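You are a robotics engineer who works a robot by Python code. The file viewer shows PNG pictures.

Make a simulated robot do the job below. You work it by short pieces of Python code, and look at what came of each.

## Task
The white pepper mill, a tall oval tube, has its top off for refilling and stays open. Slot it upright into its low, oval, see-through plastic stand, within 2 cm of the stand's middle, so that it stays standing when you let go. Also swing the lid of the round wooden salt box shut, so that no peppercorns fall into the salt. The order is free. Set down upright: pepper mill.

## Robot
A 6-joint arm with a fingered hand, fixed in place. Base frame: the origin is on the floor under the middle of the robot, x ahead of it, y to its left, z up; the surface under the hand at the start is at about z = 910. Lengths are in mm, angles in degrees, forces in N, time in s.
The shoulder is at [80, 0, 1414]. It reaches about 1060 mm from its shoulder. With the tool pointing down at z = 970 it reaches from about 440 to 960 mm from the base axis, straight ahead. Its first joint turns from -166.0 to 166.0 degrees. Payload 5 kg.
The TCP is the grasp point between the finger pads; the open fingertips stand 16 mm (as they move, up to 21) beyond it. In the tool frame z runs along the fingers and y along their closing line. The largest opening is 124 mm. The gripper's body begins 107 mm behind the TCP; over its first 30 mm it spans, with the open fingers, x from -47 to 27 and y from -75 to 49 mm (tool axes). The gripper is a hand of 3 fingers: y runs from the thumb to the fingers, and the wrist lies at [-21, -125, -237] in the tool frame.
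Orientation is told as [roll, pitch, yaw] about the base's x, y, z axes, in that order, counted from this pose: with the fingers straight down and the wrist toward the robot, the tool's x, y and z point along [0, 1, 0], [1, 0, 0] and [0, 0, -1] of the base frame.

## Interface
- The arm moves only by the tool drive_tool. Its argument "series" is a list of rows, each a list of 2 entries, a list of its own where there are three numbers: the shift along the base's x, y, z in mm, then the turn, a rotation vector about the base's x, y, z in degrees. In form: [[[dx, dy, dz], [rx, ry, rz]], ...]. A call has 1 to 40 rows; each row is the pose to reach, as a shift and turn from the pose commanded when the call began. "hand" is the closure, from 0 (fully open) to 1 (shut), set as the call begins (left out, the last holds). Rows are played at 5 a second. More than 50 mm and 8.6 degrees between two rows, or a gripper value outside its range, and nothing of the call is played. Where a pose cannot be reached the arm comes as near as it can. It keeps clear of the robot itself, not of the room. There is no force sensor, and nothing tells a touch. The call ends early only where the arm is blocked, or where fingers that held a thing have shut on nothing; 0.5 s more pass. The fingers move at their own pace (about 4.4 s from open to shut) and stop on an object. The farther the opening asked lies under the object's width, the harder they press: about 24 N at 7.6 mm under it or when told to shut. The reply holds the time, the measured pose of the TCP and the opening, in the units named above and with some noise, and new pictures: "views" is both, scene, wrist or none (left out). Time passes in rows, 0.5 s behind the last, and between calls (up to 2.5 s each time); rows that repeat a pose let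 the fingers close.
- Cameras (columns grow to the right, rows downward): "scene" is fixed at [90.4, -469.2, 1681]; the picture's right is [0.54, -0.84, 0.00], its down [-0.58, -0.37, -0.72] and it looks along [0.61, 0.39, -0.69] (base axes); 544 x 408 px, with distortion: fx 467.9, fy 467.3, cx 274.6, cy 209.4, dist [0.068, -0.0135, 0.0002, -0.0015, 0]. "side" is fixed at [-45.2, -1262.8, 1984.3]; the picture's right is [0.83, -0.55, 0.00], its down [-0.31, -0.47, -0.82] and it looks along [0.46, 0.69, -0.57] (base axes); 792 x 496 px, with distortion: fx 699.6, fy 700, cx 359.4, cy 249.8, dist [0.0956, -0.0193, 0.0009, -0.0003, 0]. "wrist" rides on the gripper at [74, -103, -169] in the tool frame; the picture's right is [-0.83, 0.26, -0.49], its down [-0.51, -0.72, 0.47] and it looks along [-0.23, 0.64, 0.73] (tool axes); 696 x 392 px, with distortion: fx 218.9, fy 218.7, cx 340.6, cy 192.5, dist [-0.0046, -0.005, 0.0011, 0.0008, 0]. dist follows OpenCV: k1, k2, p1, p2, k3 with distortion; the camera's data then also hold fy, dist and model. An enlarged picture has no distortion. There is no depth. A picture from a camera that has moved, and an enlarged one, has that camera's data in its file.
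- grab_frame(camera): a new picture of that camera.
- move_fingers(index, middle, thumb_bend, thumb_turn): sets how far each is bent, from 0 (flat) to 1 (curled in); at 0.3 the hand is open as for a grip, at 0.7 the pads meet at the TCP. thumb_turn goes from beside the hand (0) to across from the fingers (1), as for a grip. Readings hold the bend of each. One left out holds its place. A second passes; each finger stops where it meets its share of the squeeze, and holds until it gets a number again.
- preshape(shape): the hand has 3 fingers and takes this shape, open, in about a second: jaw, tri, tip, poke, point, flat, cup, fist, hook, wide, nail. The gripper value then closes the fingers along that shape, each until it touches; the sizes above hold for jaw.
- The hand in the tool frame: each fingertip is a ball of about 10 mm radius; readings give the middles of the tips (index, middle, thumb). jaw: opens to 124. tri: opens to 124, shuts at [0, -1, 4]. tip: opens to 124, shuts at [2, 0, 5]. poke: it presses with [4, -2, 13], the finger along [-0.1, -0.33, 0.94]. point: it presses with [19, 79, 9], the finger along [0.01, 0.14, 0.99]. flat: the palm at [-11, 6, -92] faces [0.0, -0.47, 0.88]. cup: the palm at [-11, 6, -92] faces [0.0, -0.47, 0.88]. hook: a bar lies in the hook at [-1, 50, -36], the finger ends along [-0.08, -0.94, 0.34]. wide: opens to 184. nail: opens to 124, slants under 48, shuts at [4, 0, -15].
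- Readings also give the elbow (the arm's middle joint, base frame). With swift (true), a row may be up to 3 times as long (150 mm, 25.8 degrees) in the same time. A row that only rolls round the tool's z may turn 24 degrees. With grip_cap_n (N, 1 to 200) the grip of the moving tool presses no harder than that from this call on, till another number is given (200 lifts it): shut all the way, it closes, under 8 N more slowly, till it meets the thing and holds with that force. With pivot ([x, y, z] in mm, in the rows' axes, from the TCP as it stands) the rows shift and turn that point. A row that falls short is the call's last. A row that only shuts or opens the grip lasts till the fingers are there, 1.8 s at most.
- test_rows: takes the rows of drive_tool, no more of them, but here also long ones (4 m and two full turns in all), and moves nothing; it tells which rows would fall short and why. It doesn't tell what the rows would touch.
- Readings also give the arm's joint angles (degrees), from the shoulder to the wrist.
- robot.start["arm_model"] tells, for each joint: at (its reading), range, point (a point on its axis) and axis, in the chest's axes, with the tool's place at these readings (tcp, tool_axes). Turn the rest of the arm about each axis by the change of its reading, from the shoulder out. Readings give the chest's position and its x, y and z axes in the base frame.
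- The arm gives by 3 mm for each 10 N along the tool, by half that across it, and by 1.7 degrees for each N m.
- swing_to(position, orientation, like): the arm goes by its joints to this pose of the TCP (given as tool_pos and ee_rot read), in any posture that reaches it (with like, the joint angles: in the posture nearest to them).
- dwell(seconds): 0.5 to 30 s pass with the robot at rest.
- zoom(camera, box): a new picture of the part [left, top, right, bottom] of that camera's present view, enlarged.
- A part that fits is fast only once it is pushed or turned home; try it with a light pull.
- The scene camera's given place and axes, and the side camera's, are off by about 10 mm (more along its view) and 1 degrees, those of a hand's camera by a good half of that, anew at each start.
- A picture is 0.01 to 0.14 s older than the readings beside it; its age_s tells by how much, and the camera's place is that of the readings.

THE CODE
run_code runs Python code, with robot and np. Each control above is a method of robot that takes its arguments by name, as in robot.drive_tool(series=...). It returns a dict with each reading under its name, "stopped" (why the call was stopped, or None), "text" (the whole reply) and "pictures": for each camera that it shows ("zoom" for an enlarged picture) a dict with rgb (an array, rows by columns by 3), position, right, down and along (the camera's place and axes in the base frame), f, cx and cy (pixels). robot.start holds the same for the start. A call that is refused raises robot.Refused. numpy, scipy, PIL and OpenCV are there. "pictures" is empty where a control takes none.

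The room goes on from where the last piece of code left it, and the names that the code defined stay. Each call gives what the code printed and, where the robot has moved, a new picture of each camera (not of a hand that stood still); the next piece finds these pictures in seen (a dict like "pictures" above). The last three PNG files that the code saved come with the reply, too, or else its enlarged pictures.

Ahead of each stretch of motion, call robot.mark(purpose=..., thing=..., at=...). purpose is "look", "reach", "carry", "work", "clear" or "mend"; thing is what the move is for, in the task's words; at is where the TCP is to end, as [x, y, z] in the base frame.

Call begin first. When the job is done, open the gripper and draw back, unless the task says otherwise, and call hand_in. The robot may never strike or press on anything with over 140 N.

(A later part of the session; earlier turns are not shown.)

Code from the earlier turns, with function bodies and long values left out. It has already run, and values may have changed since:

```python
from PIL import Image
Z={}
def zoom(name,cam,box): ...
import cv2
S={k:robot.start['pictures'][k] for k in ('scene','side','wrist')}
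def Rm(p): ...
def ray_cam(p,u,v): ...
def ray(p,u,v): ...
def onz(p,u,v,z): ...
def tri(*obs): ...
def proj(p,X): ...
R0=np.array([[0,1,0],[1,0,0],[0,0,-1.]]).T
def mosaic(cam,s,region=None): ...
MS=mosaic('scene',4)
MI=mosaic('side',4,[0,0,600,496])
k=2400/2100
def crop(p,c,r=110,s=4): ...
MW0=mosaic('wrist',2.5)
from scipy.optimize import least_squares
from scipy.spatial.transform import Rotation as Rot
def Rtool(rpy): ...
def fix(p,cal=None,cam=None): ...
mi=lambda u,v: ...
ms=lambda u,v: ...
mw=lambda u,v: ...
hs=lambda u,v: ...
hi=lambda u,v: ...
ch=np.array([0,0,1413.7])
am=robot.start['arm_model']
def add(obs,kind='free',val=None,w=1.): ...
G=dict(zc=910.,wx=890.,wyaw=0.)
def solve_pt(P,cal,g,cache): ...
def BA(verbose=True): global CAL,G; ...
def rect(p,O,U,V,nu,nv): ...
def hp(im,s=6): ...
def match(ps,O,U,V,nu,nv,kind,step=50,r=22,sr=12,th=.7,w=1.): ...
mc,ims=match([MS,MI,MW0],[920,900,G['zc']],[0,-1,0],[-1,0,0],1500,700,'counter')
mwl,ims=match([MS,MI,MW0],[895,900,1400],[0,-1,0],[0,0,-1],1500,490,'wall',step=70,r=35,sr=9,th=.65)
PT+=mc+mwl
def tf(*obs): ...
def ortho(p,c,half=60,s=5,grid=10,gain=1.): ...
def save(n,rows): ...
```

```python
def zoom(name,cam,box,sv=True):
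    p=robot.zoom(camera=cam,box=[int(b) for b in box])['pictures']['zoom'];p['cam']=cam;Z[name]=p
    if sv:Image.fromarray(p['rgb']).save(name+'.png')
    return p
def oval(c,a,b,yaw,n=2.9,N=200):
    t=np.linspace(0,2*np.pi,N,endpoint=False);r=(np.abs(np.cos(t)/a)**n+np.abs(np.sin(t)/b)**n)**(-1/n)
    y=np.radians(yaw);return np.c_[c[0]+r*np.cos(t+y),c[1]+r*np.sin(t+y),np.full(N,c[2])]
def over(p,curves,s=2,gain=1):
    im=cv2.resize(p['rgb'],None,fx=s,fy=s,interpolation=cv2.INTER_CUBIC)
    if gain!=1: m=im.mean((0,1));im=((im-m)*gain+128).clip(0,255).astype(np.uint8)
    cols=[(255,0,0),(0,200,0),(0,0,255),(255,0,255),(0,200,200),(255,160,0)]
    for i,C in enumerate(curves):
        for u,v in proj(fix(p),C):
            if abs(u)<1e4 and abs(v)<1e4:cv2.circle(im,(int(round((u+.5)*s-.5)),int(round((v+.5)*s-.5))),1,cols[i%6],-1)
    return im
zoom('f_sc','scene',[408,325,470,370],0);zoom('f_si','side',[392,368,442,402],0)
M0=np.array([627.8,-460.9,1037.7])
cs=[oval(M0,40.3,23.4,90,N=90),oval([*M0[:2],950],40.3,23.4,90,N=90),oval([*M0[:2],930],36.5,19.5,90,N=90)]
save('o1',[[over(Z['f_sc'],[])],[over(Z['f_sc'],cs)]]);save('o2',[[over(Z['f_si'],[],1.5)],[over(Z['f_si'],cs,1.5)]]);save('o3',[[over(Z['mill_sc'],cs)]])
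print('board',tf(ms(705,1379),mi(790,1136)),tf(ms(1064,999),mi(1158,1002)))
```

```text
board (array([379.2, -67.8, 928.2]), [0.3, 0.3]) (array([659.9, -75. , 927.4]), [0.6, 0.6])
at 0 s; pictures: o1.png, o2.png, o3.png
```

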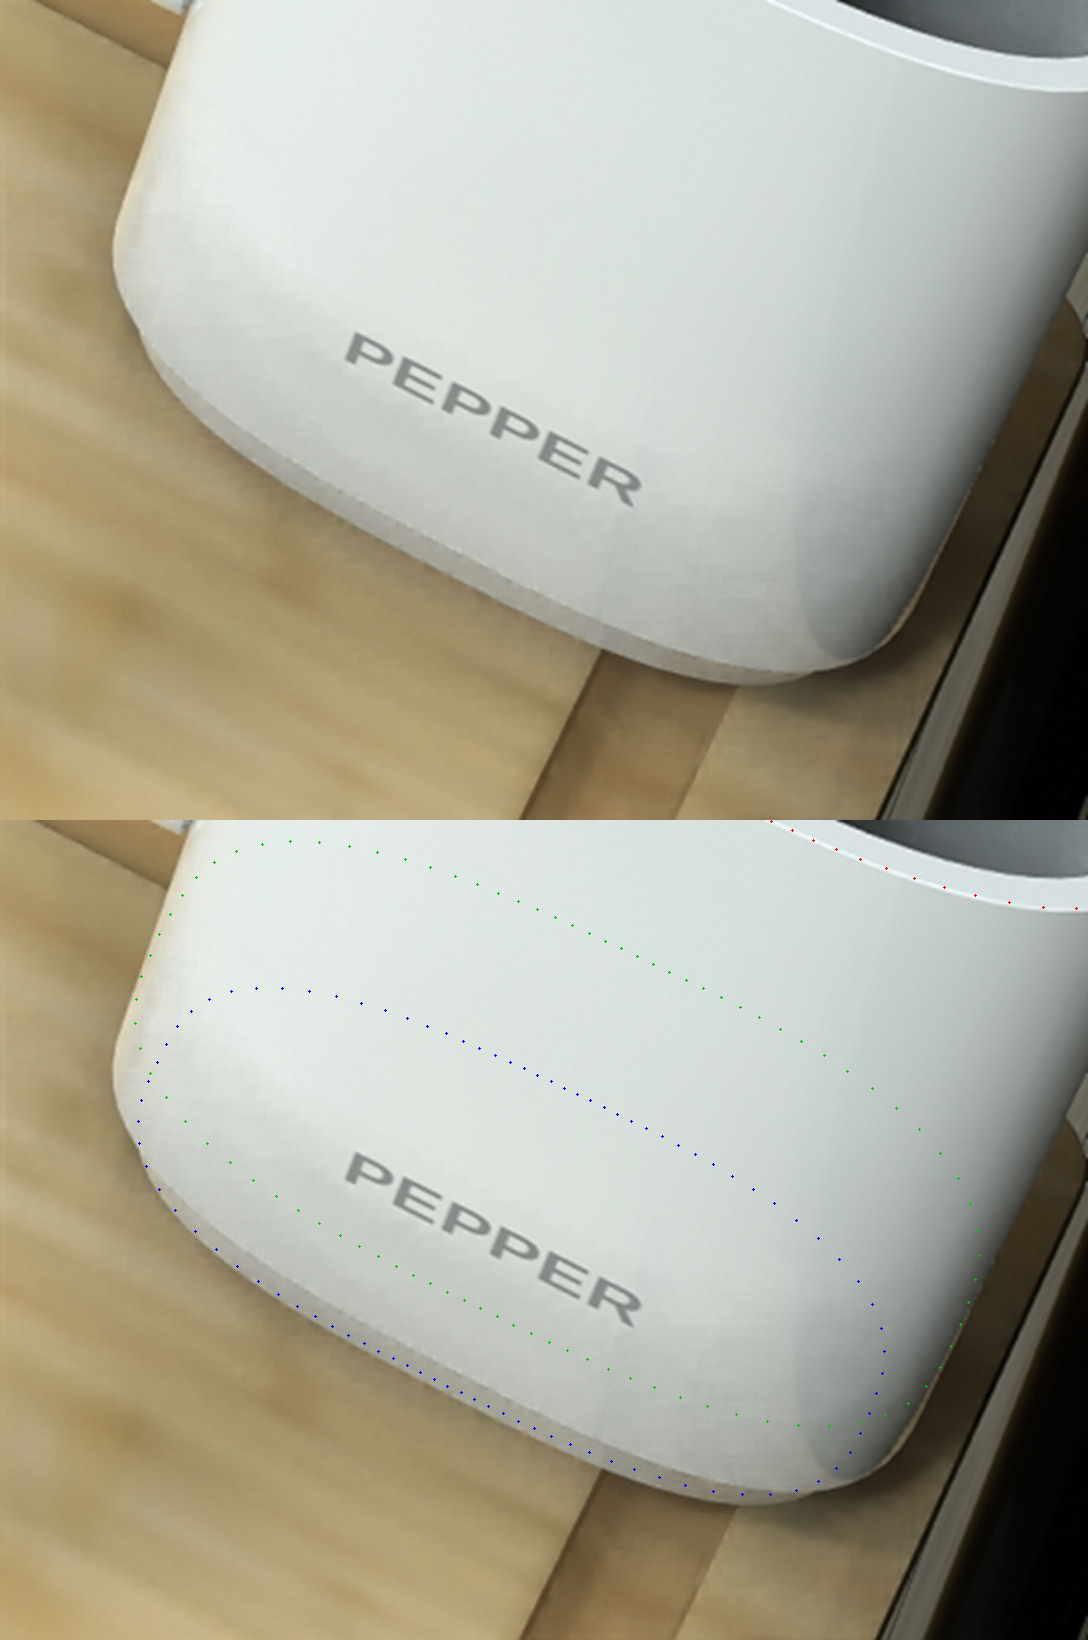

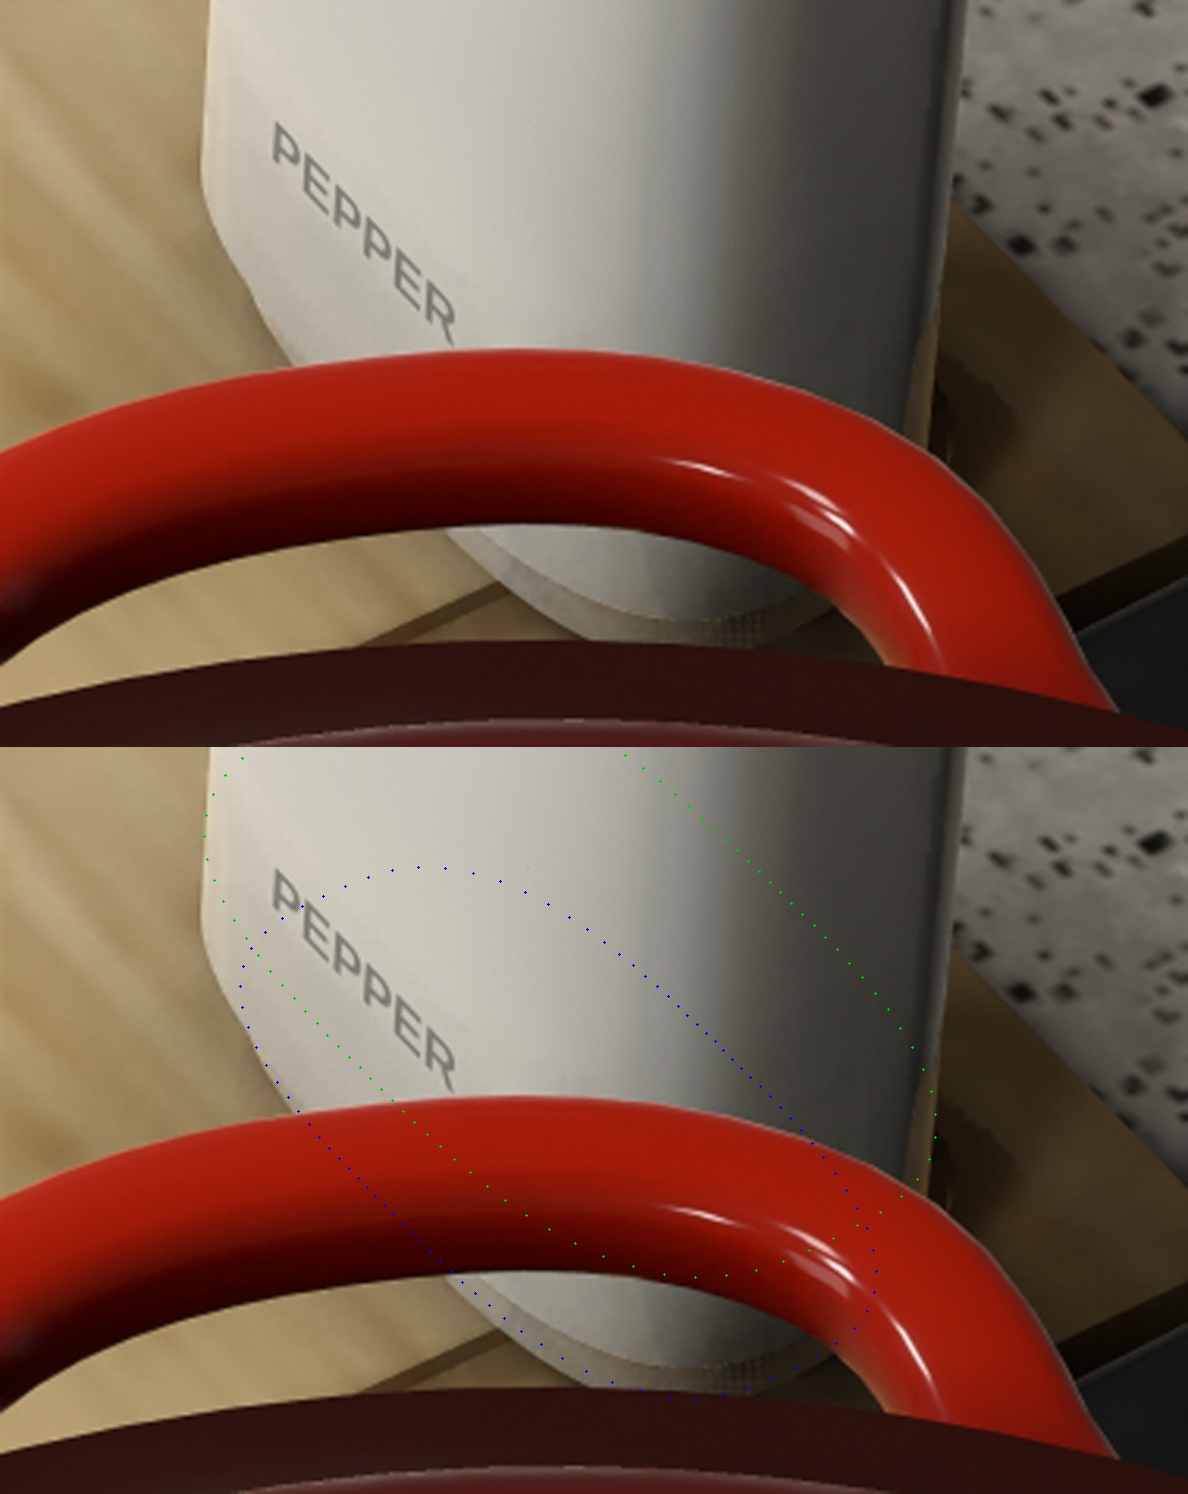

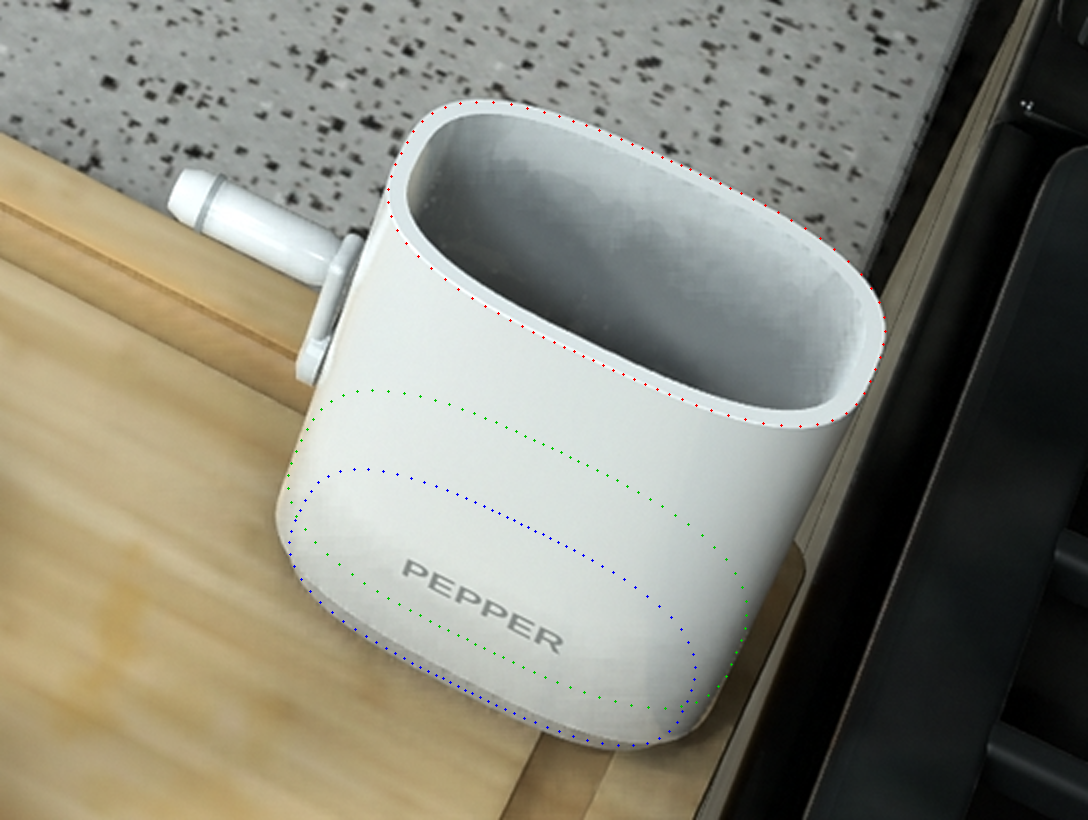

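```python
AP=np.array(am['point'])+ch;AX=np.array(am['axis']);Q0=np.array(am['at']);RNG=np.array(am['range']);JI=[0,1,3,4,5,6]
def fk(q):
    R=np.eye(3);t=np.zeros(3);pts=[]
    for i in range(7):
        pts.append(R@AP[i]+t)
        if i==2:continue
        Ri=Rot.from_rotvec(AX[i]/np.linalg.norm(AX[i])*np.radians(q[i]-Q0[i])).as_matrix()
        t=t+R@(AP[i]-Ri@AP[i]);R=R@Ri
    return R@(np.array(am['tcp'])+ch)+t,R@np.array(am['tool_axes']).T,np.array(pts)
def ik(P,R,q0):
    def full(x):q=np.zeros(7);q[JI]=x;return q
    def f(x):
        p,r,_=fk(full(x));return np.r_[p-P,300*Rot.from_matrix(r@R.T).as_rotvec()]
    s=least_squares(f,np.array(q0)[JI]);return full(s.x),np.linalg.norm(s.fun)
Rz=lambda a:Rot.from_euler('z',a,degrees=True).as_matrix()
Rx=lambda a:Rot.from_euler('x',a,degrees=True).as_matrix()
Ry=lambda a:Rot.from_euler('y',a,degrees=True).as_matrix()
def segd(a,b,c,d):
    s=np.linspace(0,1,120)[:,None];A=a+(b-a)*s;B=c+(d-c)*s;return np.linalg.norm(A[:,None]-B[None],axis=2).min()
ST=np.array([852.5,-383,934.])
for nm,y0 in(('A1',0),('A2',-180)):
    for lean in(20,30,40,50,60,70):
        Rp=Rx(-lean)@Rz(y0)@R0
        qa,ea=ik(np.array([627.8,-461,1015]),Rp,[30,50,0,70,0 if y0==0 else 60,-80,0 if y0==0 else 60])
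        qb,eb=ik(np.array([852.5,-383,1025]),Rz(99)@Rp,qa)
        _,_,pts=fk(qb);Rb=Rz(99)@Rp;cam=np.array([852.5,-383,1025])+Rb@[74,-103,-169]
        occ=[round(min(segd(S[c]['position'],ST,pts[i],pts[j]) for i,j in((4,5),(5,6)))) for c in('scene','side')]
        print(nm,lean,qa.round(),round(ea),qb.round(),round(eb),'wrist',pts[5].round(),'elbow',pts[3].round(),'cam',cam.round(),occ)
print(onz(fix(MI),1750*k,1275*k,910))
def ony(p,u,v,y):
    o,d=ray(fix(p),u,v);return (o+d*(y-o[1])/d[1]).round()
print('panel top',ony(*mi(1853,920),-505),ony(*mi(1897,903),-505),'hood',ony(*mi(1243,315),-502),ony(*mi(1243,25),-502),'cab',ony(*mi(1480,725),-497))
print('pot handle',tf(ms(2020,1485),mi(1455,1352)),'chicken',tf(ms(1440,1302),mi(1218,1184)),tf(ms(1270,1140),mi(1175,1072)),tf(ms(1160,1122),mi(1107,1040)))
```

```text
A1 20 [ 43.  31.   0.  91.  12. -83. -47.] 0 [  35.   74.    0.   12.   38.  -88. -141.] 91 wrist [ 714. -444. 1273.] elbow [ 416. -235. 1339.] cam [ 743. -505. 1158.] [90, 167]
A1 30 [ 40.  27.   0.  96.   5. -77. -50.] 0 [  37.   73.    0.   12.   45.  -86. -148.] 73 wrist [ 698. -461. 1255.] elbow [ 407. -244. 1330.] cam [ 722. -508. 1134.] [66, 146]
A1 40 [ 38.  23.   0.  99.  -2. -70. -52.] 0 [  38.   71.    0.   12.   51.  -84. -155.] 59 wrist [ 680. -475. 1233.] elbow [ 398. -252. 1318.] cam [ 705. -511. 1107.] [40, 122]
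A1 50 [ 35.  19.   0. 100. -11. -62. -53.] 0 [  40.   69.    0.   12.   59.  -82. -163.] 48 wrist [ 662. -488. 1206.] elbow [ 388. -258. 1304.] cam [ 694. -512. 1077.] [12, 95]
A1 60 [ 32.  16.   0. 100. -20. -52. -52.] 0 [  41.   67.    0.   12.   66.  -82. -172.] 43 wrist [ 643. -496. 1176.] elbow [ 378. -263. 1288.] cam [ 688. -513. 1045.] [18, 77]
A1 70 [ 30.  13.   0.  98. -31. -43. -48.] 0 [  43.   64.    0.   12.   74.  -81. -181.] 42 wrist [ 625. -499. 1143.] elbow [ 369. -265. 1270.] cam [ 687. -514. 1013.] [48, 76]
A2 20 [  28.   67.    0.   21.  -34. -112.  153.] 0 [ 23.  50.   0.  56. -23. -71.  66.] 0 wrist [ 733. -276. 1241.] elbow [ 397. -134. 1178.] cam [ 848. -279. 1209.] [146, 216]
A2 30 [  26.   59.    0.   33.  -42. -113.  155.] 0 [ 24.  44.   0.  64. -18. -65.  68.] 0 wrist [ 697. -281. 1220.] elbow [ 368. -131. 1143.] cam [ 816. -284. 1208.] [120, 204]
A2 40 [  23.   55.    0.   36.  -50. -112.  160.] 0 [ 26.  39.   0.  70. -14. -58.  71.] 0 wrist [ 666. -286. 1193.] elbow [ 341. -127. 1115.] cam [ 785. -289. 1202.] [97, 193]
A2 50 [  22.   53.    0.   36.  -57. -109.  166.] 0 [ 27.  34.   0.  72.  -9. -48.  74.] 0 wrist [ 640. -290. 1161.] elbow [ 317. -123. 1093.] cam [ 756. -294. 1190.] [81, 184]
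A2 60 [  20.   53.    0.   31.  -63. -107.  175.] 0 [ 29.  31.   0.  73.  -5. -37.  76.] 0 wrist [ 619. -294. 1125.] elbow [ 297. -118. 1078.] cam [ 728. -298. 1174.] [75, 178]
A2 70 [  19.   59.    0.   12.  -68. -103.  192.] 0 [  29.   83.    0.  -47. -179.  -38.  257.] 0 wrist [ 605. -296. 1086.] elbow [ 443. -205. 1406.] cam [ 705. -302. 1152.] [81, 175]
[ 834.96896387 -498.94856745  910.        ]
panel top [ 865. -505. 1176.] [ 901. -505. 1174.] hood [ 449. -502. 1626.] [ 448. -502. 1737.] cab [ 586. -497. 1393.]
pot handle (array([ 548.6, -559.6, 1056.7]), [3.2, 3.2]) chicken (array([ 535.9, -346.3, 1017.7]), [0.3, 0.3]) (array([ 567.3, -248.5, 1022.6]), [0.7, 0.7]) (array([ 544.2, -205.6, 1029.9]), [1.1, 1.1])
at 0 s; pictures: none, as the robot has not moved
```

```python
Pg=np.array([627.8,-457.5,1012])
for lean in(35,40,45,50,55):
  for dyaw in (0,):
    Rp=Rx(-lean)@Rz(-180+dyaw)@R0;q=[23,55,0,36,-50,-112,160]
    print('lean',lean)
    for nm,d in(('grasp',[0,0,0]),('up30',[0,0,30]),('up60',[0,0,60]),('back40',-40*Rp[:,2]),('back80',-80*Rp[:,2]),('mix',[0,25,55])):
        q,e=ik(Pg+d,Rp,q);print('  ',nm,q.round(1),round(e,1))
P_cmd=np.array(robot.start['tool_pos']);R_cmd=R0.copy()
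def rows(poses): return [[list(map(float,np.round(P-P_cmd,3))),list(map(float,np.round(Rot.from_matrix(R@R_cmd.T).as_rotvec(degrees=True),4)))] for P,R in poses]
Rp=Rx(-45)@Rz(-180)@R0
ps=[(np.array([540,100,1040]),Ry(8)@R0),(np.array([700,-70,990]),Ry(8)@R0),(np.array([640,-160,990]),Ry(8)@R0),(np.array([660,-280,1080]),Rx(-15)@Rz(-80)@R0),(np.array([640,-400,1080]),Rx(-40)@Rz(-150)@R0),(Pg+[0,10,55],Rp),(Pg,Rp),(Pg+[0,0,30],Rp),(np.array([740,-420,1045]),Rz(70)@Rp),(np.array([849,-384,1045]),Rz(99)@Rp),(np.array([849,-384,1008]),Rz(99)@Rp)]
print(robot.test_rows(series=rows(ps))['text'])
```

```text
lean 35
   grasp [  24.3   56.8    0.    35.5  -46.1 -112.7  157.1] 0.0
   up30 [  24.3   56.5    0.    40.6  -47.7 -116.   153.2] 0.0
   up60 [  24.3   57.     0.    44.4  -49.4 -118.8  149.6] 0.0
   back40 [  22.7   54.2    0.    45.7  -48.5 -119.1  152.1] 0.0
   back80 [  21.    53.1    0.    52.9  -51.1 -124.3  147.8] 0.0
   mix [  22.5   54.5    0.    48.6  -49.9 -121.2  149.4] 0.0
lean 40
   grasp [  23.2   55.1    0.    36.7  -49.7 -111.7  159.8] 0.0
   up30 [  23.2   54.8    0.    41.9  -51.4 -114.8  155.6] 0.0
   up60 [  23.2   55.1    0.    45.9  -53.  -117.4  151.8] 0.0
   back40 [  21.3   52.3    0.    46.9  -52.  -117.8  154.7] 0.0
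   back80 [  19.4   51.     0.    54.1  -54.6 -122.9  150.5] 0.0
   mix [  21.4   52.8    0.    49.7  -53.5 -119.8  151.7] 0.0
lean 45
   grasp [  22.2   53.7    0.    36.9  -53.2 -110.5  162.9] 0.0
   up30 [  22.2   53.3    0.    42.4  -54.9 -113.5  158.5] 0.0
   up60 [  22.2   53.5    0.    46.6  -56.6 -116.   154.5] 0.0
   back40 [  20.1   50.7    0.    47.2  -55.4 -116.4  157.8] 0.0
   back80 [  17.9   49.2    0.    54.5  -57.8 -121.4  153.6] 0.0
   mix [  20.3   51.4    0.    50.1  -57.  -118.2  154.4] 0.0
lean 50
   grasp [  21.3   52.8    0.    36.1  -56.6 -109.2  166.6] 0.0
   up30 [  21.3   52.1    0.    42.2  -58.3 -112.1  161.8] 0.0
   up60 [  21.3   52.2    0.    46.7  -60.  -114.5  157.5] 0.0
   back40 [  19.    49.5    0.    46.6  -58.7 -115.   161.4] 0.0
   back80 [  16.6   47.7    0.    54.   -61.  -119.9  157.3] 0.0
   mix [  19.4   50.1    0.    49.9  -60.4 -116.6  157.4] 0.0
lean 55
   grasp [  20.4   52.4    0.    34.3  -59.9 -108.   170.8] 0.0
   up30 [  20.4   51.3    0.    41.1  -61.7 -110.7  165.5] 0.0
   up60 [  20.4   51.1    0.    46.1  -63.4 -113.   160.9] 0.0
   back40 [  17.9   48.5    0.    45.3  -61.8 -113.6  165.4] 0.0
   back80 [  15.4   46.5    0.    52.8  -63.9 -118.4  161.3] 0.0
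   mix [  18.5   49.1    0.    49.2  -63.7 -115.1  160.8] 0.0
would fall short: row 6 (row 6: joint 5 at its end (1 is at the shoulder); short by 30.0 mm and 20.0 degrees; another posture of the arm reaches the last pose)
fingertips at the last pose, as now bent (base frame): [[870.0, -453.0, 1013.0], [853.0, -457.0, 995.0], [840.0, -313.0, 1008.0]]
at 0 s; pictures: scene, wrist, side
```

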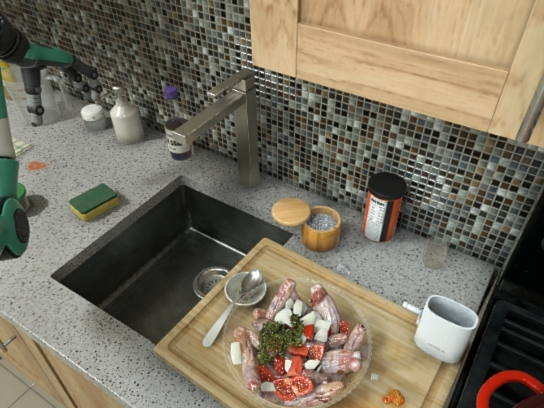

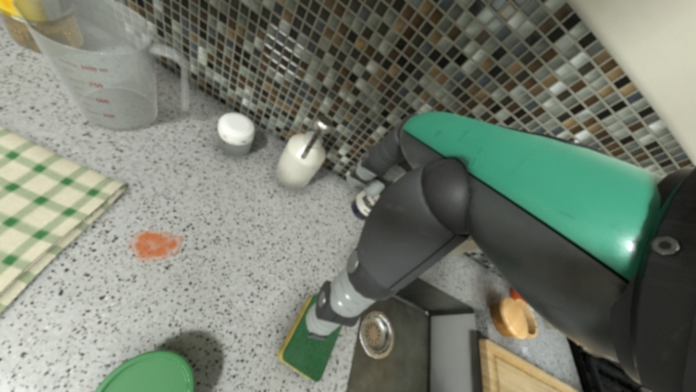

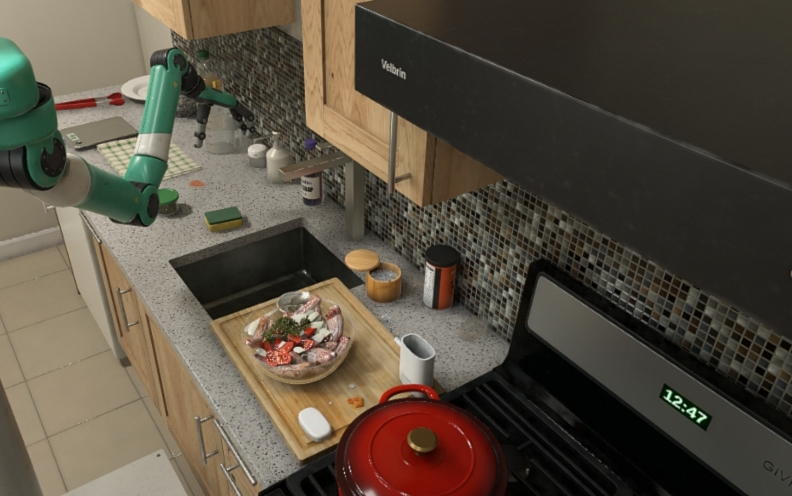

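```python
robot.mark(purpose='reach',thing='lid of the salt box',at=[703,-65,975])
r=robot.preshape(shape='point');print(r['text'])
zoom('p_sc','scene',[0,40,120,140]);zoom('p_si','side',[170,70,280,160]);
```

```text
clock: 1.6
tool_pos: [627.3, 440.7, 1131.1]
ee_rot: [0.0, 0.0, 0.0]
finger_gap: 0.1
shape: point
bend: [0.27, 0.96, 0.95, 0.6]
fingertips: [[19.6, 79.1, -0.1], [-14.0, -9.6, -63.5], [25.2, 40.9, -32.4]]
joint angles: [-44.7, 42.6, 0.0, 93.1, -26.1, -105.7, 30.7]
elbow: [298.0, 217.2, 1135.0]
chest position: [0.9, -0.5, 1413.5]
chest axes: [[1.0, 0.0, 0.0], [0.0, 1.0, -0.0001], [0.0, 0.0001, 1.0]]
at 2 s; pictures: scene, wrist, side, p_sc.png, p_si.png
```

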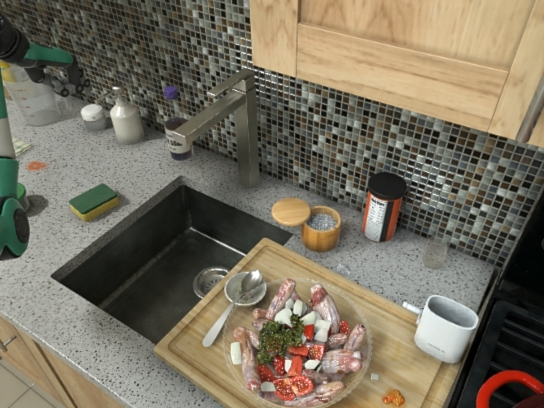

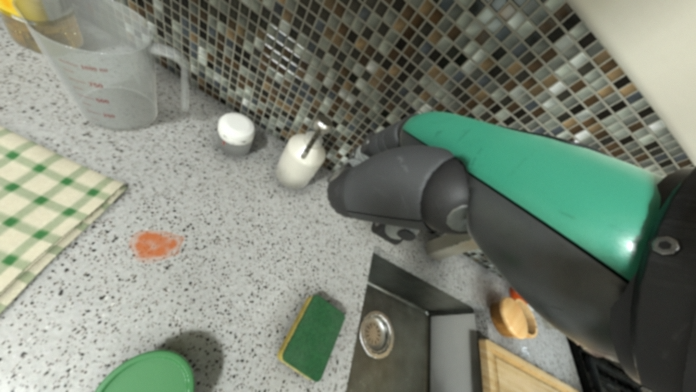

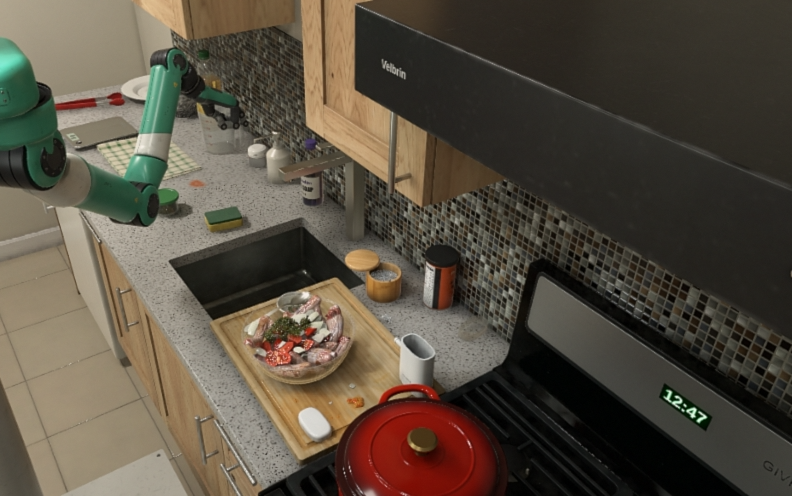

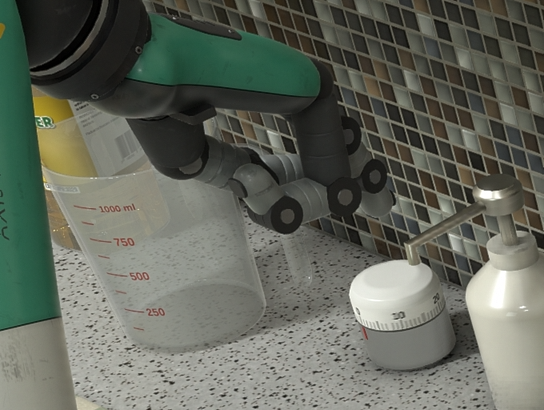

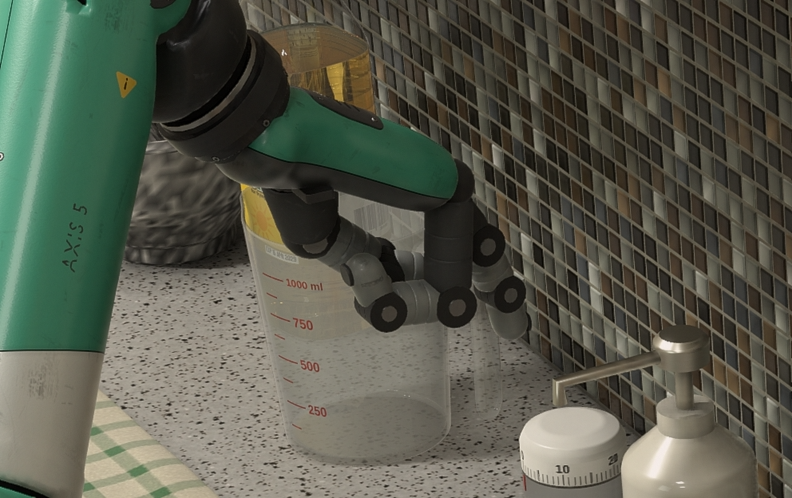

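```python
from scipy.interpolate import CubicSpline,PchipInterpolator
from scipy.spatial.transform import RotationSpline
TIP=np.array([19.6,79.1,-0.1]);Qc=np.array(r['joint angles'])
def timed(fn,vmax=42,wmax=7.5,nmin=2,ramp=3):
    s=np.linspace(0,1,400);ps=[fn(a) for a in s]
    d=[max(np.linalg.norm(b[0]-a[0])/vmax,np.degrees(Rot.from_matrix(b[1]@a[1].T).magnitude())/wmax) for a,b in zip(ps,ps[1:])]
    L=np.r_[0,np.cumsum(d)];n=nmin
    while True:
        v=np.minimum(1,np.minimum(np.arange(1,n+1),np.arange(n,0,-1))/ramp)
        if v.sum()>=L[-1]:break
        n+=1
    return [fn(a) for a in np.interp(np.cumsum(v)/v.sum()*L[-1],L,s)]
def spl(way,mk):
    W=np.array(way,float);d=np.sqrt((np.diff(W[:,:3],axis=0)**2).sum(1)+(np.diff(W[:,3:]*4,axis=0)**2).sum(1));t=np.r_[0,np.cumsum(d)];c=PchipInterpolator(t/t[-1],W)
    return lambda s:mk(c(s))
def mk_tip(w): R=Rz(w[4])@Ry(w[3])@R0;return w[:3]-R@TIP,R
BOX={'spout':([622,78,1145],[870,120,1185]),'lever':([730,85,1185],[875,115,1240]),'col':([820,78,910],[875,122,1200]),'wall':([897,-2000,0],[1000,2000,3000]),'cab':([582,-500,1388],[900,-110,2200]),'handle':([538,-470,1408],[590,-450,1650]),'counter':([262,-500,0],[900,2000,910]),'board':([355,-497,910],[690,-45,930]),'dish':([420,-160,910],[600,-70,975]),'bowl':([365,-385,910],[610,-150,1035]),'can':([818,-293,910],[900,-208,1053]),'salt':([724,-193,910],[809,-108,986]),'panel':([830,-1200,910],[900,-498,1180]),'pot':([300,-850,910],[620,-545,1100]),'stove':([262,-1200,0],[900,-498,960]),'hood':([445,-1300,1620],[900,-498,1740])}
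def body(P,R,q,hand):
    _,_,p=fk(q);sp=[]
    for i,j,rad,nm in((1,3,62,'upper'),(3,4,58,'elbow'),(4,5,50,'fore'),(5,6,52,'wrist')):
        for s in np.linspace(0,1,8):sp.append((p[i]+(p[j]-p[i])*s,rad,nm))
    for c,rad,nm in [([74,-103,-169],25,'cam'),([-5,-50,-135],38,'palm'),([-5,-10,-115],33,'palm'),([-5,25,-95],30,'palm')]+hand: sp.append((P+R@np.array(c),rad,nm))
    return sp
H_point=[(TIP,11,'tip'),([-15,40,-25],13,'mid'),([-15,3,-32],13,'mid'),([25,41,-32],11,'thumb'),([17,62,-55],13,'idx')]
def check(poses,hand,q=None,show=45):
    q=Qc if q is None else q;Q=[];best={}
    for n,(P,R) in enumerate(poses):
        q,e=ik(P,R,q);Q.append(q)
        if e>1:print('ik',n,e)
        for c,rad,nm in body(P,R,q,hand):
            for b,(lo,hi_) in BOX.items():
                d=np.linalg.norm(np.maximum(0,np.maximum(np.array(lo)-c,c-np.array(hi_))))-rad
                if d<best.get((b,nm),(1e9,))[0]:best[(b,nm)]=(round(d),n)
    Q=np.array(Q);print(len(poses),'rows; qmin',Q.min(0).round(1),'qmax',Q.max(0).round(1),'maxstep',np.abs(np.diff(Q,axis=0)).max(0).round(1) if len(Q)>1 else '')
    print({k_:v for k_,v in best.items() if v[0]<show});return q
LOG=[]
def go(poses,**kw):
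    global P_cmd,R_cmd,Qc,last
    last=robot.drive_tool(series=rows(poses),**kw);P_cmd,R_cmd=np.array(poses[-1][0]),poses[-1][1];Qc=np.array(last['joint angles']);LOG.append(last)
    print(last['text']);print('stopped',last['stopped'],'err',(np.array(last['tool_pos'])-P_cmd).round(1),Rot.from_matrix(Rtool(last['ee_rot'])@R_cmd.T).as_rotvec(degrees=True).round(2));return last
# salt box geometry
BC=np.array([766.0,-150.3]);MG=np.array([757.4,-188.3]);PV=2*BC-MG;LC=np.array([744.8,-86.3])
print(np.linalg.norm(LC-PV),np.linalg.norm(BC-PV),np.degrees(np.arctan2(*(LC-PV)[::-1])),np.degrees(np.arctan2(*(BC-PV)[::-1]))%360)
cs=[oval([*BC,974.5],42,42,0,2,60),oval([*LC,983],41.5,41.5,0,2,60),oval([*LC,976],42,42,0,2,60)]
save('o1',[[over(Z['c'],cs)]]);save('o2',[[over(Z['salt_si'],cs,1.5)]])
t0=P_cmd+R_cmd@TIP
path1=timed(spl([[*t0,0,0],[665,330,1070,0,5],[635,190,1035,0,8],[640,70,1020,3,8],[715,-5,1000,8,6],[785,-38,979.5,10,5]],mk_tip))
check(path1,H_point,show=80)
```

```text
39.54794558507439 38.961006147172334 138.89584801308757 257.24788024979233
17 rows; qmin [ -44.2    9.     0.    95.5  -25.6 -106.6  -12. ] qmax [  9.6  40.6   0.  131.4   6.8 -98.9  29.8] maxstep [6.3 5.  0.  8.2 3.9 2.7 4.2]
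{('counter', 'upper'): (57, 12), ('bowl', 'upper'): (66, 16), ('counter', 'elbow'): (61, 12), ('dish', 'elbow'): (64, 15), ('bowl', 'elbow'): (56, 16), ('dish', 'fore'): (76, 14), ('bowl', 'fore'): (65, 16), ('spout', 'cam'): (44, 14), ('spout', 'palm'): (11, 9), ('salt', 'palm'): (75, 16), ('counter', 'tip'): (58, 16), ('board', 'tip'): (74, 13), ('salt', 'tip'): (59, 16), ('spout', 'mid'): (78, 8), ('dish', 'mid'): (72, 13), ('salt', 'mid'): (28, 16), ('spout', 'thumb'): (78, 9), ('salt', 'thumb'): (68, 16), ('spout', 'idx'): (50, 9), ('salt', 'idx'): (71, 16)}
at 2 s; pictures: o1.png, o2.png
```

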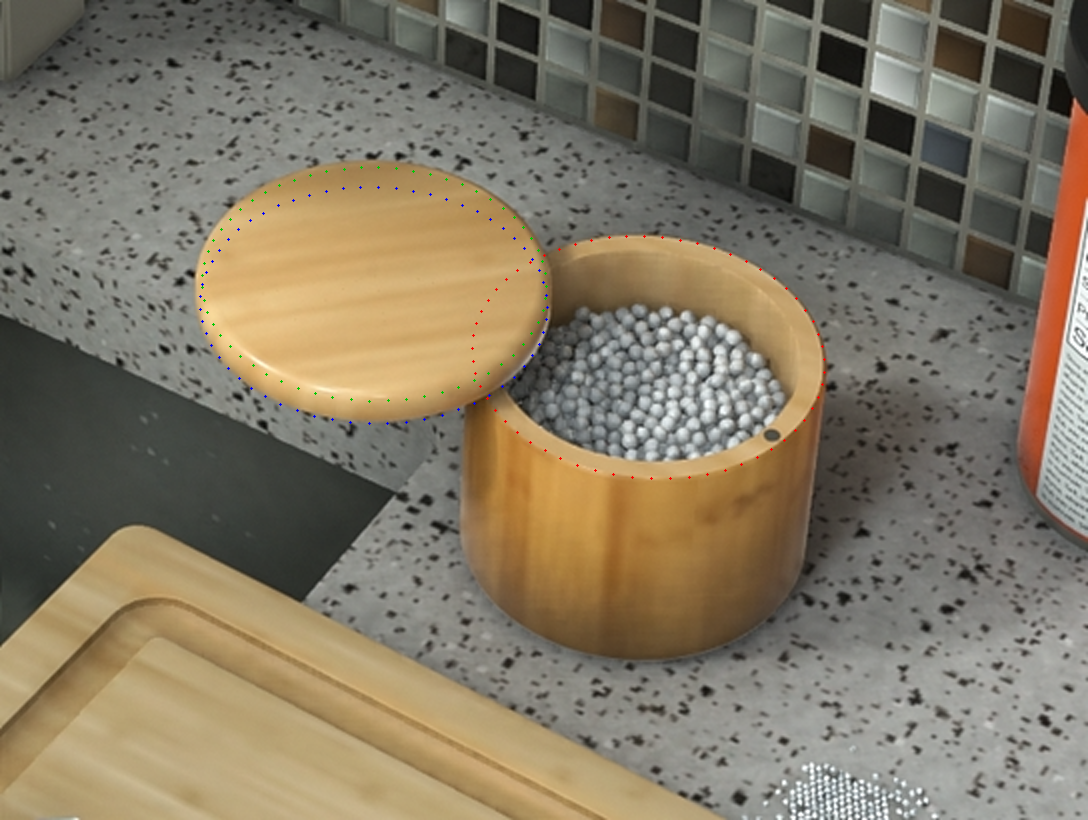

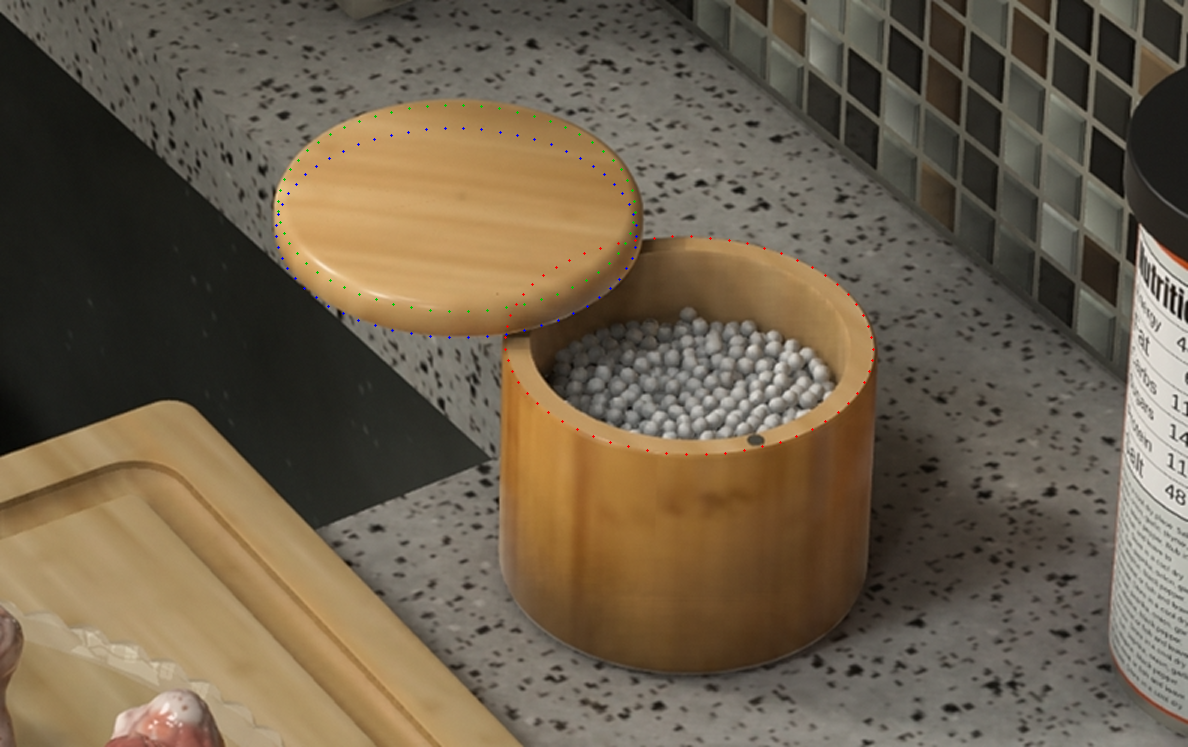

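```python
path1=timed(spl([[*t0,0,0],[660,330,1060,0,4],[622,200,1010,0,6],[622,60,1000,0,8],[705,-8,992,7,8],[785,-38,979.5,10,6]],mk_tip))
check(path1,H_point,show=60)
t=robot.test_rows(series=rows(path1))['text'];print(t)
if 'would fall short' not in t:
    go(path1);zoom('l_sc','scene',[250,160,370,270]);zoom('l_si','side',[320,215,430,310]);
```

```text
18 rows; qmin [ -44.2    3.     0.    95.4  -25.7 -106.2  -13.5] qmax [  9.9  40.6   0.  132.9   8.6 -98.9  30. ] maxstep [6.8 6.4 0.  8.5 4.5 2.3 5.2]
{('counter', 'upper'): (58, 13), ('bowl', 'elbow'): (53, 15), ('spout', 'cam'): (51, 16), ('spout', 'palm'): (38, 9), ('counter', 'tip'): (58, 17), ('salt', 'tip'): (59, 17), ('dish', 'mid'): (55, 13), ('salt', 'mid'): (28, 17)}
every row is in reach
fingertips at the last pose, as now bent (base frame): [[786.0, -39.0, 981.0], [713.0, -80.0, 1058.0], [754.0, -37.0, 1020.0]]
clock: 5.7
tool_pos: [710.0, -65.2, 994.4]
ee_rot: [0.0, 10.2, 5.8]
finger_gap: 0.1
shape: point
bend: [0.28, 1.0, 1.0, 0.87]
fingertips: [[19.5, 77.0, 0.4], [-13.9, -9.6, -70.0], [23.2, 37.6, -31.6]]
joint angles: [9.8, 29.2, 0.0, 96.1, 7.1, -99.3, -13.0]
elbow: [312.3, -41.0, 1069.7]
joints allow a turn about the tool's z of: [80.0, -70.0]
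chest position: [1.0, -0.6, 1413.5]
chest axes: [[1.0, 0.0, -0.0001], [0.0, 1.0, 0.0], [0.0001, 0.0, 1.0]]
stopped None err [0.4 0.4 1.3] [-0.02  0.2  -0.2 ]
at 6 s; pictures: scene, wrist, side, l_sc.png, l_si.png
```

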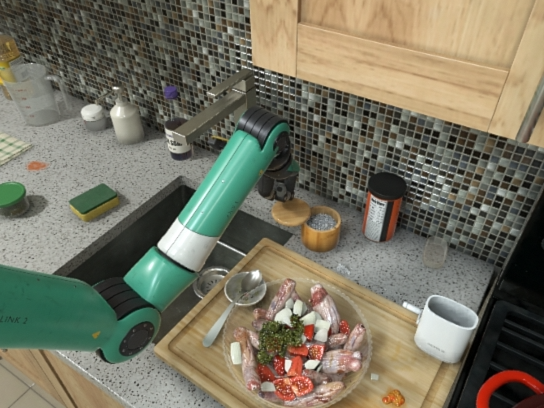

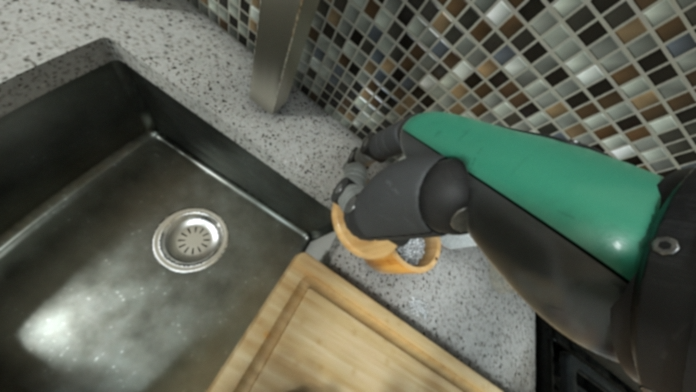

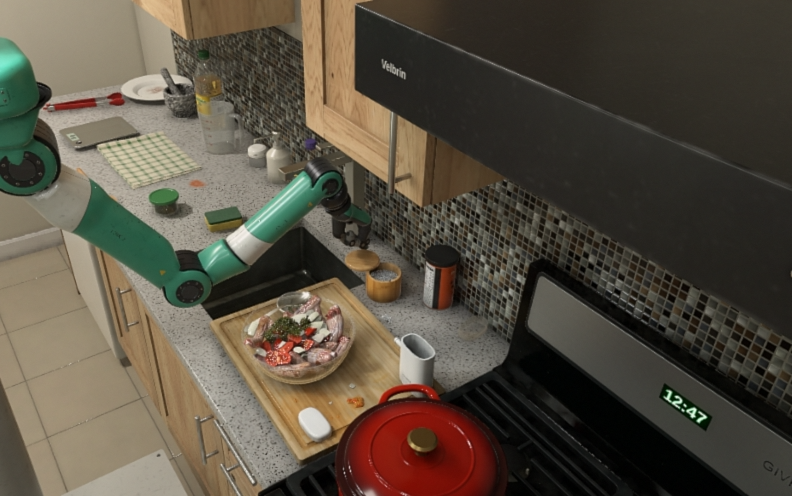

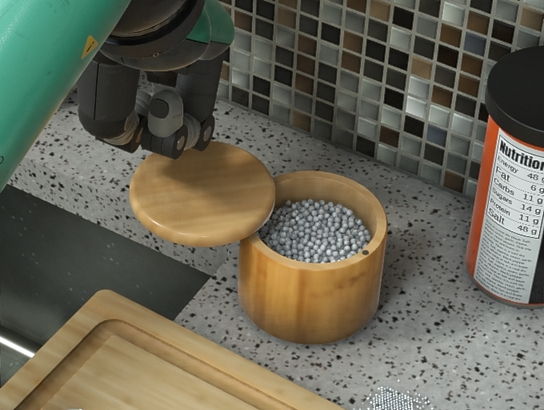

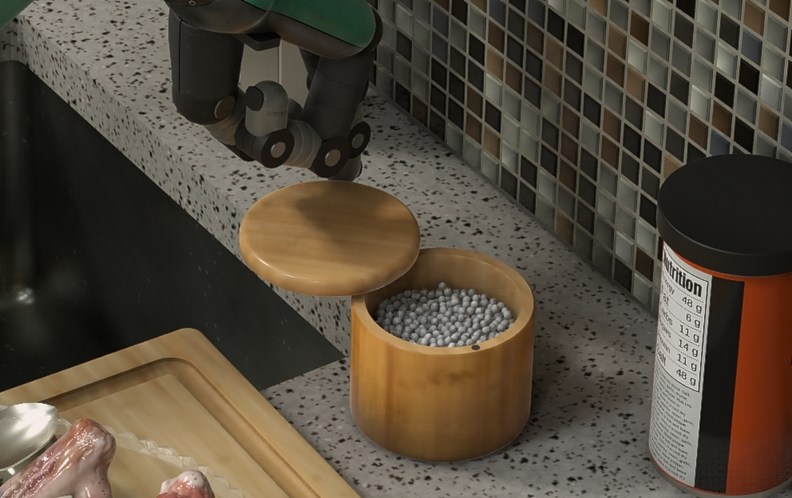

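```python
def wmos(s=2.5,region=None):
    p=robot.grab_frame(camera='wrist')['pictures']['wrist'];p['cam']='wrist';S['wrist']=p
    m=mosaic('wrist',s,region);m['cam']='wrist';return m
MW1=wmos()
print(MW1['position'],np.array(last['tool_pos'])+Rtool(last['ee_rot'])@(R0.T@(MW0['position']-np.array(robot.start['tool_pos']))))
m1,ims=match([MS,MI,MW1],[920,500,G['zc']],[0,-1,0],[-1,0,0],1050,400,'counter',step=25,th=.55)
m2,_=match([MS,MI,MW1],[G['wx'],300,1300],[0,-1,0],[0,0,-1],800,390,'wall',step=50,r=30,sr=7,th=.6)
new=[m for m in m1+m2 if len(m['obs'])>2]
for m in new:
    X=tri(*[(fix(p),u,v) for p,u,v in m['obs'][:2]])[0];print(m['kind'],X,(np.array(m['obs'][2][1:])-proj(fix(MW1),X)[0]).round(1))
tipw=np.array(last['tool_pos'])+Rtool(last['ee_rot'])@np.array(last['fingertips'][0]);print(tipw)
save('o1',[[over(MW1,[oval(tipw,10,10,0,2,20)]+cs,1)]]);save('o2',[[over(Z['l_si'],[oval(tipw,10,10,0,2,20)],1.5)]])
```

```text
[ 631.5    0.5 1179.5] [ 631.72312944   -0.78058897 1179.97069008]
counter 203 80
wall 33 10
counter [886.1 241.1 909.9] [-1.2 -4.2]
counter [885.9 216.  910. ] [-0.9 -4.2]
counter [885.4  15.6 910.5] [-0.6 -4.4]
counter [885.4  -9.3 910.4] [-0.5 -4.6]
counter [861.1 266.1 909.8] [-1.2 -4.5]
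counter [861.2 241.2 909.8] [-1.2 -4.3]
counter [861.3 216.3 909.7] [-1.1 -4.2]
counter [861.3 191.2 909.7] [-1.2 -4.3]
counter [861.1 166.1 909.9] [-1.2 -4.3]
counter [860.9  65.9 910.1] [-0.6 -4.2]
counter [861.1  41.1 909.8] [-0.6 -4.3]
counter [861.1  16.1 909.9] [-0.7 -4.3]
counter [ 861. -359.  910.] [ 1.1 -3.5]
counter [836.1 266.1 909.9] [-1.3 -4.4]
counter [836.2 241.2 909.8] [-1.2 -4.3]
counter [836.3 216.3 909.7] [-1.2 -4.3]
counter [836.3 191.3 909.6] [-1.1 -4.4]
counter [836.3 166.3 909.7] [-1.1 -4.1]
counter [836.1 141.1 909.8] [-1.  -4.3]
counter [836.  116.1 909.9] [-0.6 -4.1]
counter [836.1  91.1 909.9] [-0.6 -4. ]
counter [836.1  66.1 909.9] [-0.7 -4.2]
counter [836.2  41.2 909.7] [-0.6 -4.3]
counter [ 836.  -334.   909.9] [ 1.4 -3.6]
counter [ 836. -359.  910.] [ 1.2 -3.5]
counter [ 835.9 -384.   910. ] [ 1.4 -3.3]
counter [ 836. -434.  910.] [ 1.9 -3.2]
counter [ 835.9 -459.   910. ] [ 2.  -3.1]
counter [ 834.3 -484.   911.8] [-0.7 -5.2]
counter [811.2 266.2 909.8] [-1.2 -4.3]
counter [811.2 241.2 909.8] [-1.2 -4.3]
counter [811.2 216.2 909.7] [-1.2 -4.4]
counter [811.2 191.2 909.7] [-1.1 -4.3]
counter [811.3 166.2 909.7] [-1.3 -4.2]
counter [811.2 141.2 909.7] [-1.1 -4.3]
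counter [811.2 116.2 909.7] [-0.8 -4.2]
counter [811.2  91.2 909.8] [-0.8 -4.3]
counter [811.   66.  910.1] [-1.  -4.4]
counter [ 810.9 -284.   910. ] [ 0.8 -3.5]
counter [ 811.  -309.   909.9] [ 1.1 -3.8]
counter [ 811.  -334.   909.9] [ 1.4 -3.8]
counter [ 810.9 -359.   910. ] [ 1.4 -3.8]
counter [ 811. -384.  910.] [ 1.5 -3.5]
counter [ 811. -409.  910.] [ 1.7 -3.6]
counter [ 811. -434.  910.] [ 1.8 -3.4]
counter [ 811. -459.  910.] [ 2.  -3.3]
counter [ 810.4 -484.   910.7] [ 1.1 -4.2]
counter [786.2 291.2 909.8] [-0.7 -3.8]
counter [786.6 266.6 909.3] [-1.  -4.5]
counter [786.5 241.5 909.4] [-1.1 -4.6]
counter [786.3 216.3 909.6] [-1.  -4.6]
counter [786.4 191.4 909.5] [-0.9 -4.6]
counter [786.5 166.5 909.4] [-0.9 -4.5]
counter [786.4 141.3 909.6] [-0.9 -4.5]
counter [786.5 116.5 909.4] [-0.5 -4.4]
counter [787.   91.8 909. ] [-0.7 -4.1]
counter [786.3  66.2 909.7] [-0.8 -4.7]
counter [ 786.  -259.   909.9] [ 0.7 -4. ]
counter [ 786.  -284.   909.9] [ 0.9 -3.9]
counter [ 786.  -309.   909.9] [ 1.1 -3.8]
counter [ 786.  -334.   909.9] [ 1.3 -3.7]
counter [ 786.  -359.   909.9] [ 1.5 -3.6]
counter [ 786. -384.  910.] [ 1.4 -3.6]
counter [ 786. -409.  910.] [ 1.6 -3.5]
counter [ 786. -434.  910.] [ 1.9 -3.4]
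counter [ 786. -459.  910.] [ 2.  -3.3]
counter [761.3 291.3 909.6] [-1.2 -4.4]
counter [761.6 266.7 909.2] [-0.3 -4.7]
counter [ 761.  -259.   909.9] [ 0.8 -3.9]
counter [ 761.  -284.   909.9] [ 0.9 -3.9]
counter [ 761. -309.  910.] [ 1.  -3.8]
counter [ 761. -334.  910.] [ 1.1 -3.9]
counter [ 761.1 -359.   909.9] [ 1.4 -3.6]
counter [ 761. -384.  910.] [ 1.4 -3.6]
counter [736.2 291.3 909.6] [-0.  -4.4]
counter [736.1 266.2 909.7] [-0.6 -4.4]
counter [ 735.8 -234.1  910.1] [ 0.4 -4.2]
counter [ 735.9 -259.   910.1] [ 0.5 -4. ]
counter [ 735.9 -284.   910. ] [ 0.7 -4.1]
counter [711.2 266.3 909.7] [ 0.3 -4.3]
wall [ 899.5 -237.1 1163. ] [  6.2 -10. ]
wall [ 899.7 -137.  1112.9] [ 2.3 -8.9]
wall [ 899.6 -187.1 1113. ] [ 2.5 -8.2]
wall [ 899.7   13.  1062.9] [-1.7 -7.6]
wall [ 899.6  -37.1 1063.1] [-1.7 -6.6]
wall [ 899.6  -87.1 1063. ] [ 0.2 -7.4]
wall [ 899.5 -137.1 1063.1] [ 0.5 -7.1]
wall [899.6  62.9 963.1] [-1.4 -5.4]
wall [899.6  13.  963. ] [-1.1 -4.7]
wall [899.6 -37.  963. ] [-1.5 -4.2]
[783.35403718 -38.14862877 980.37079675]
at 6 s; pictures: o1.png, o2.png
```

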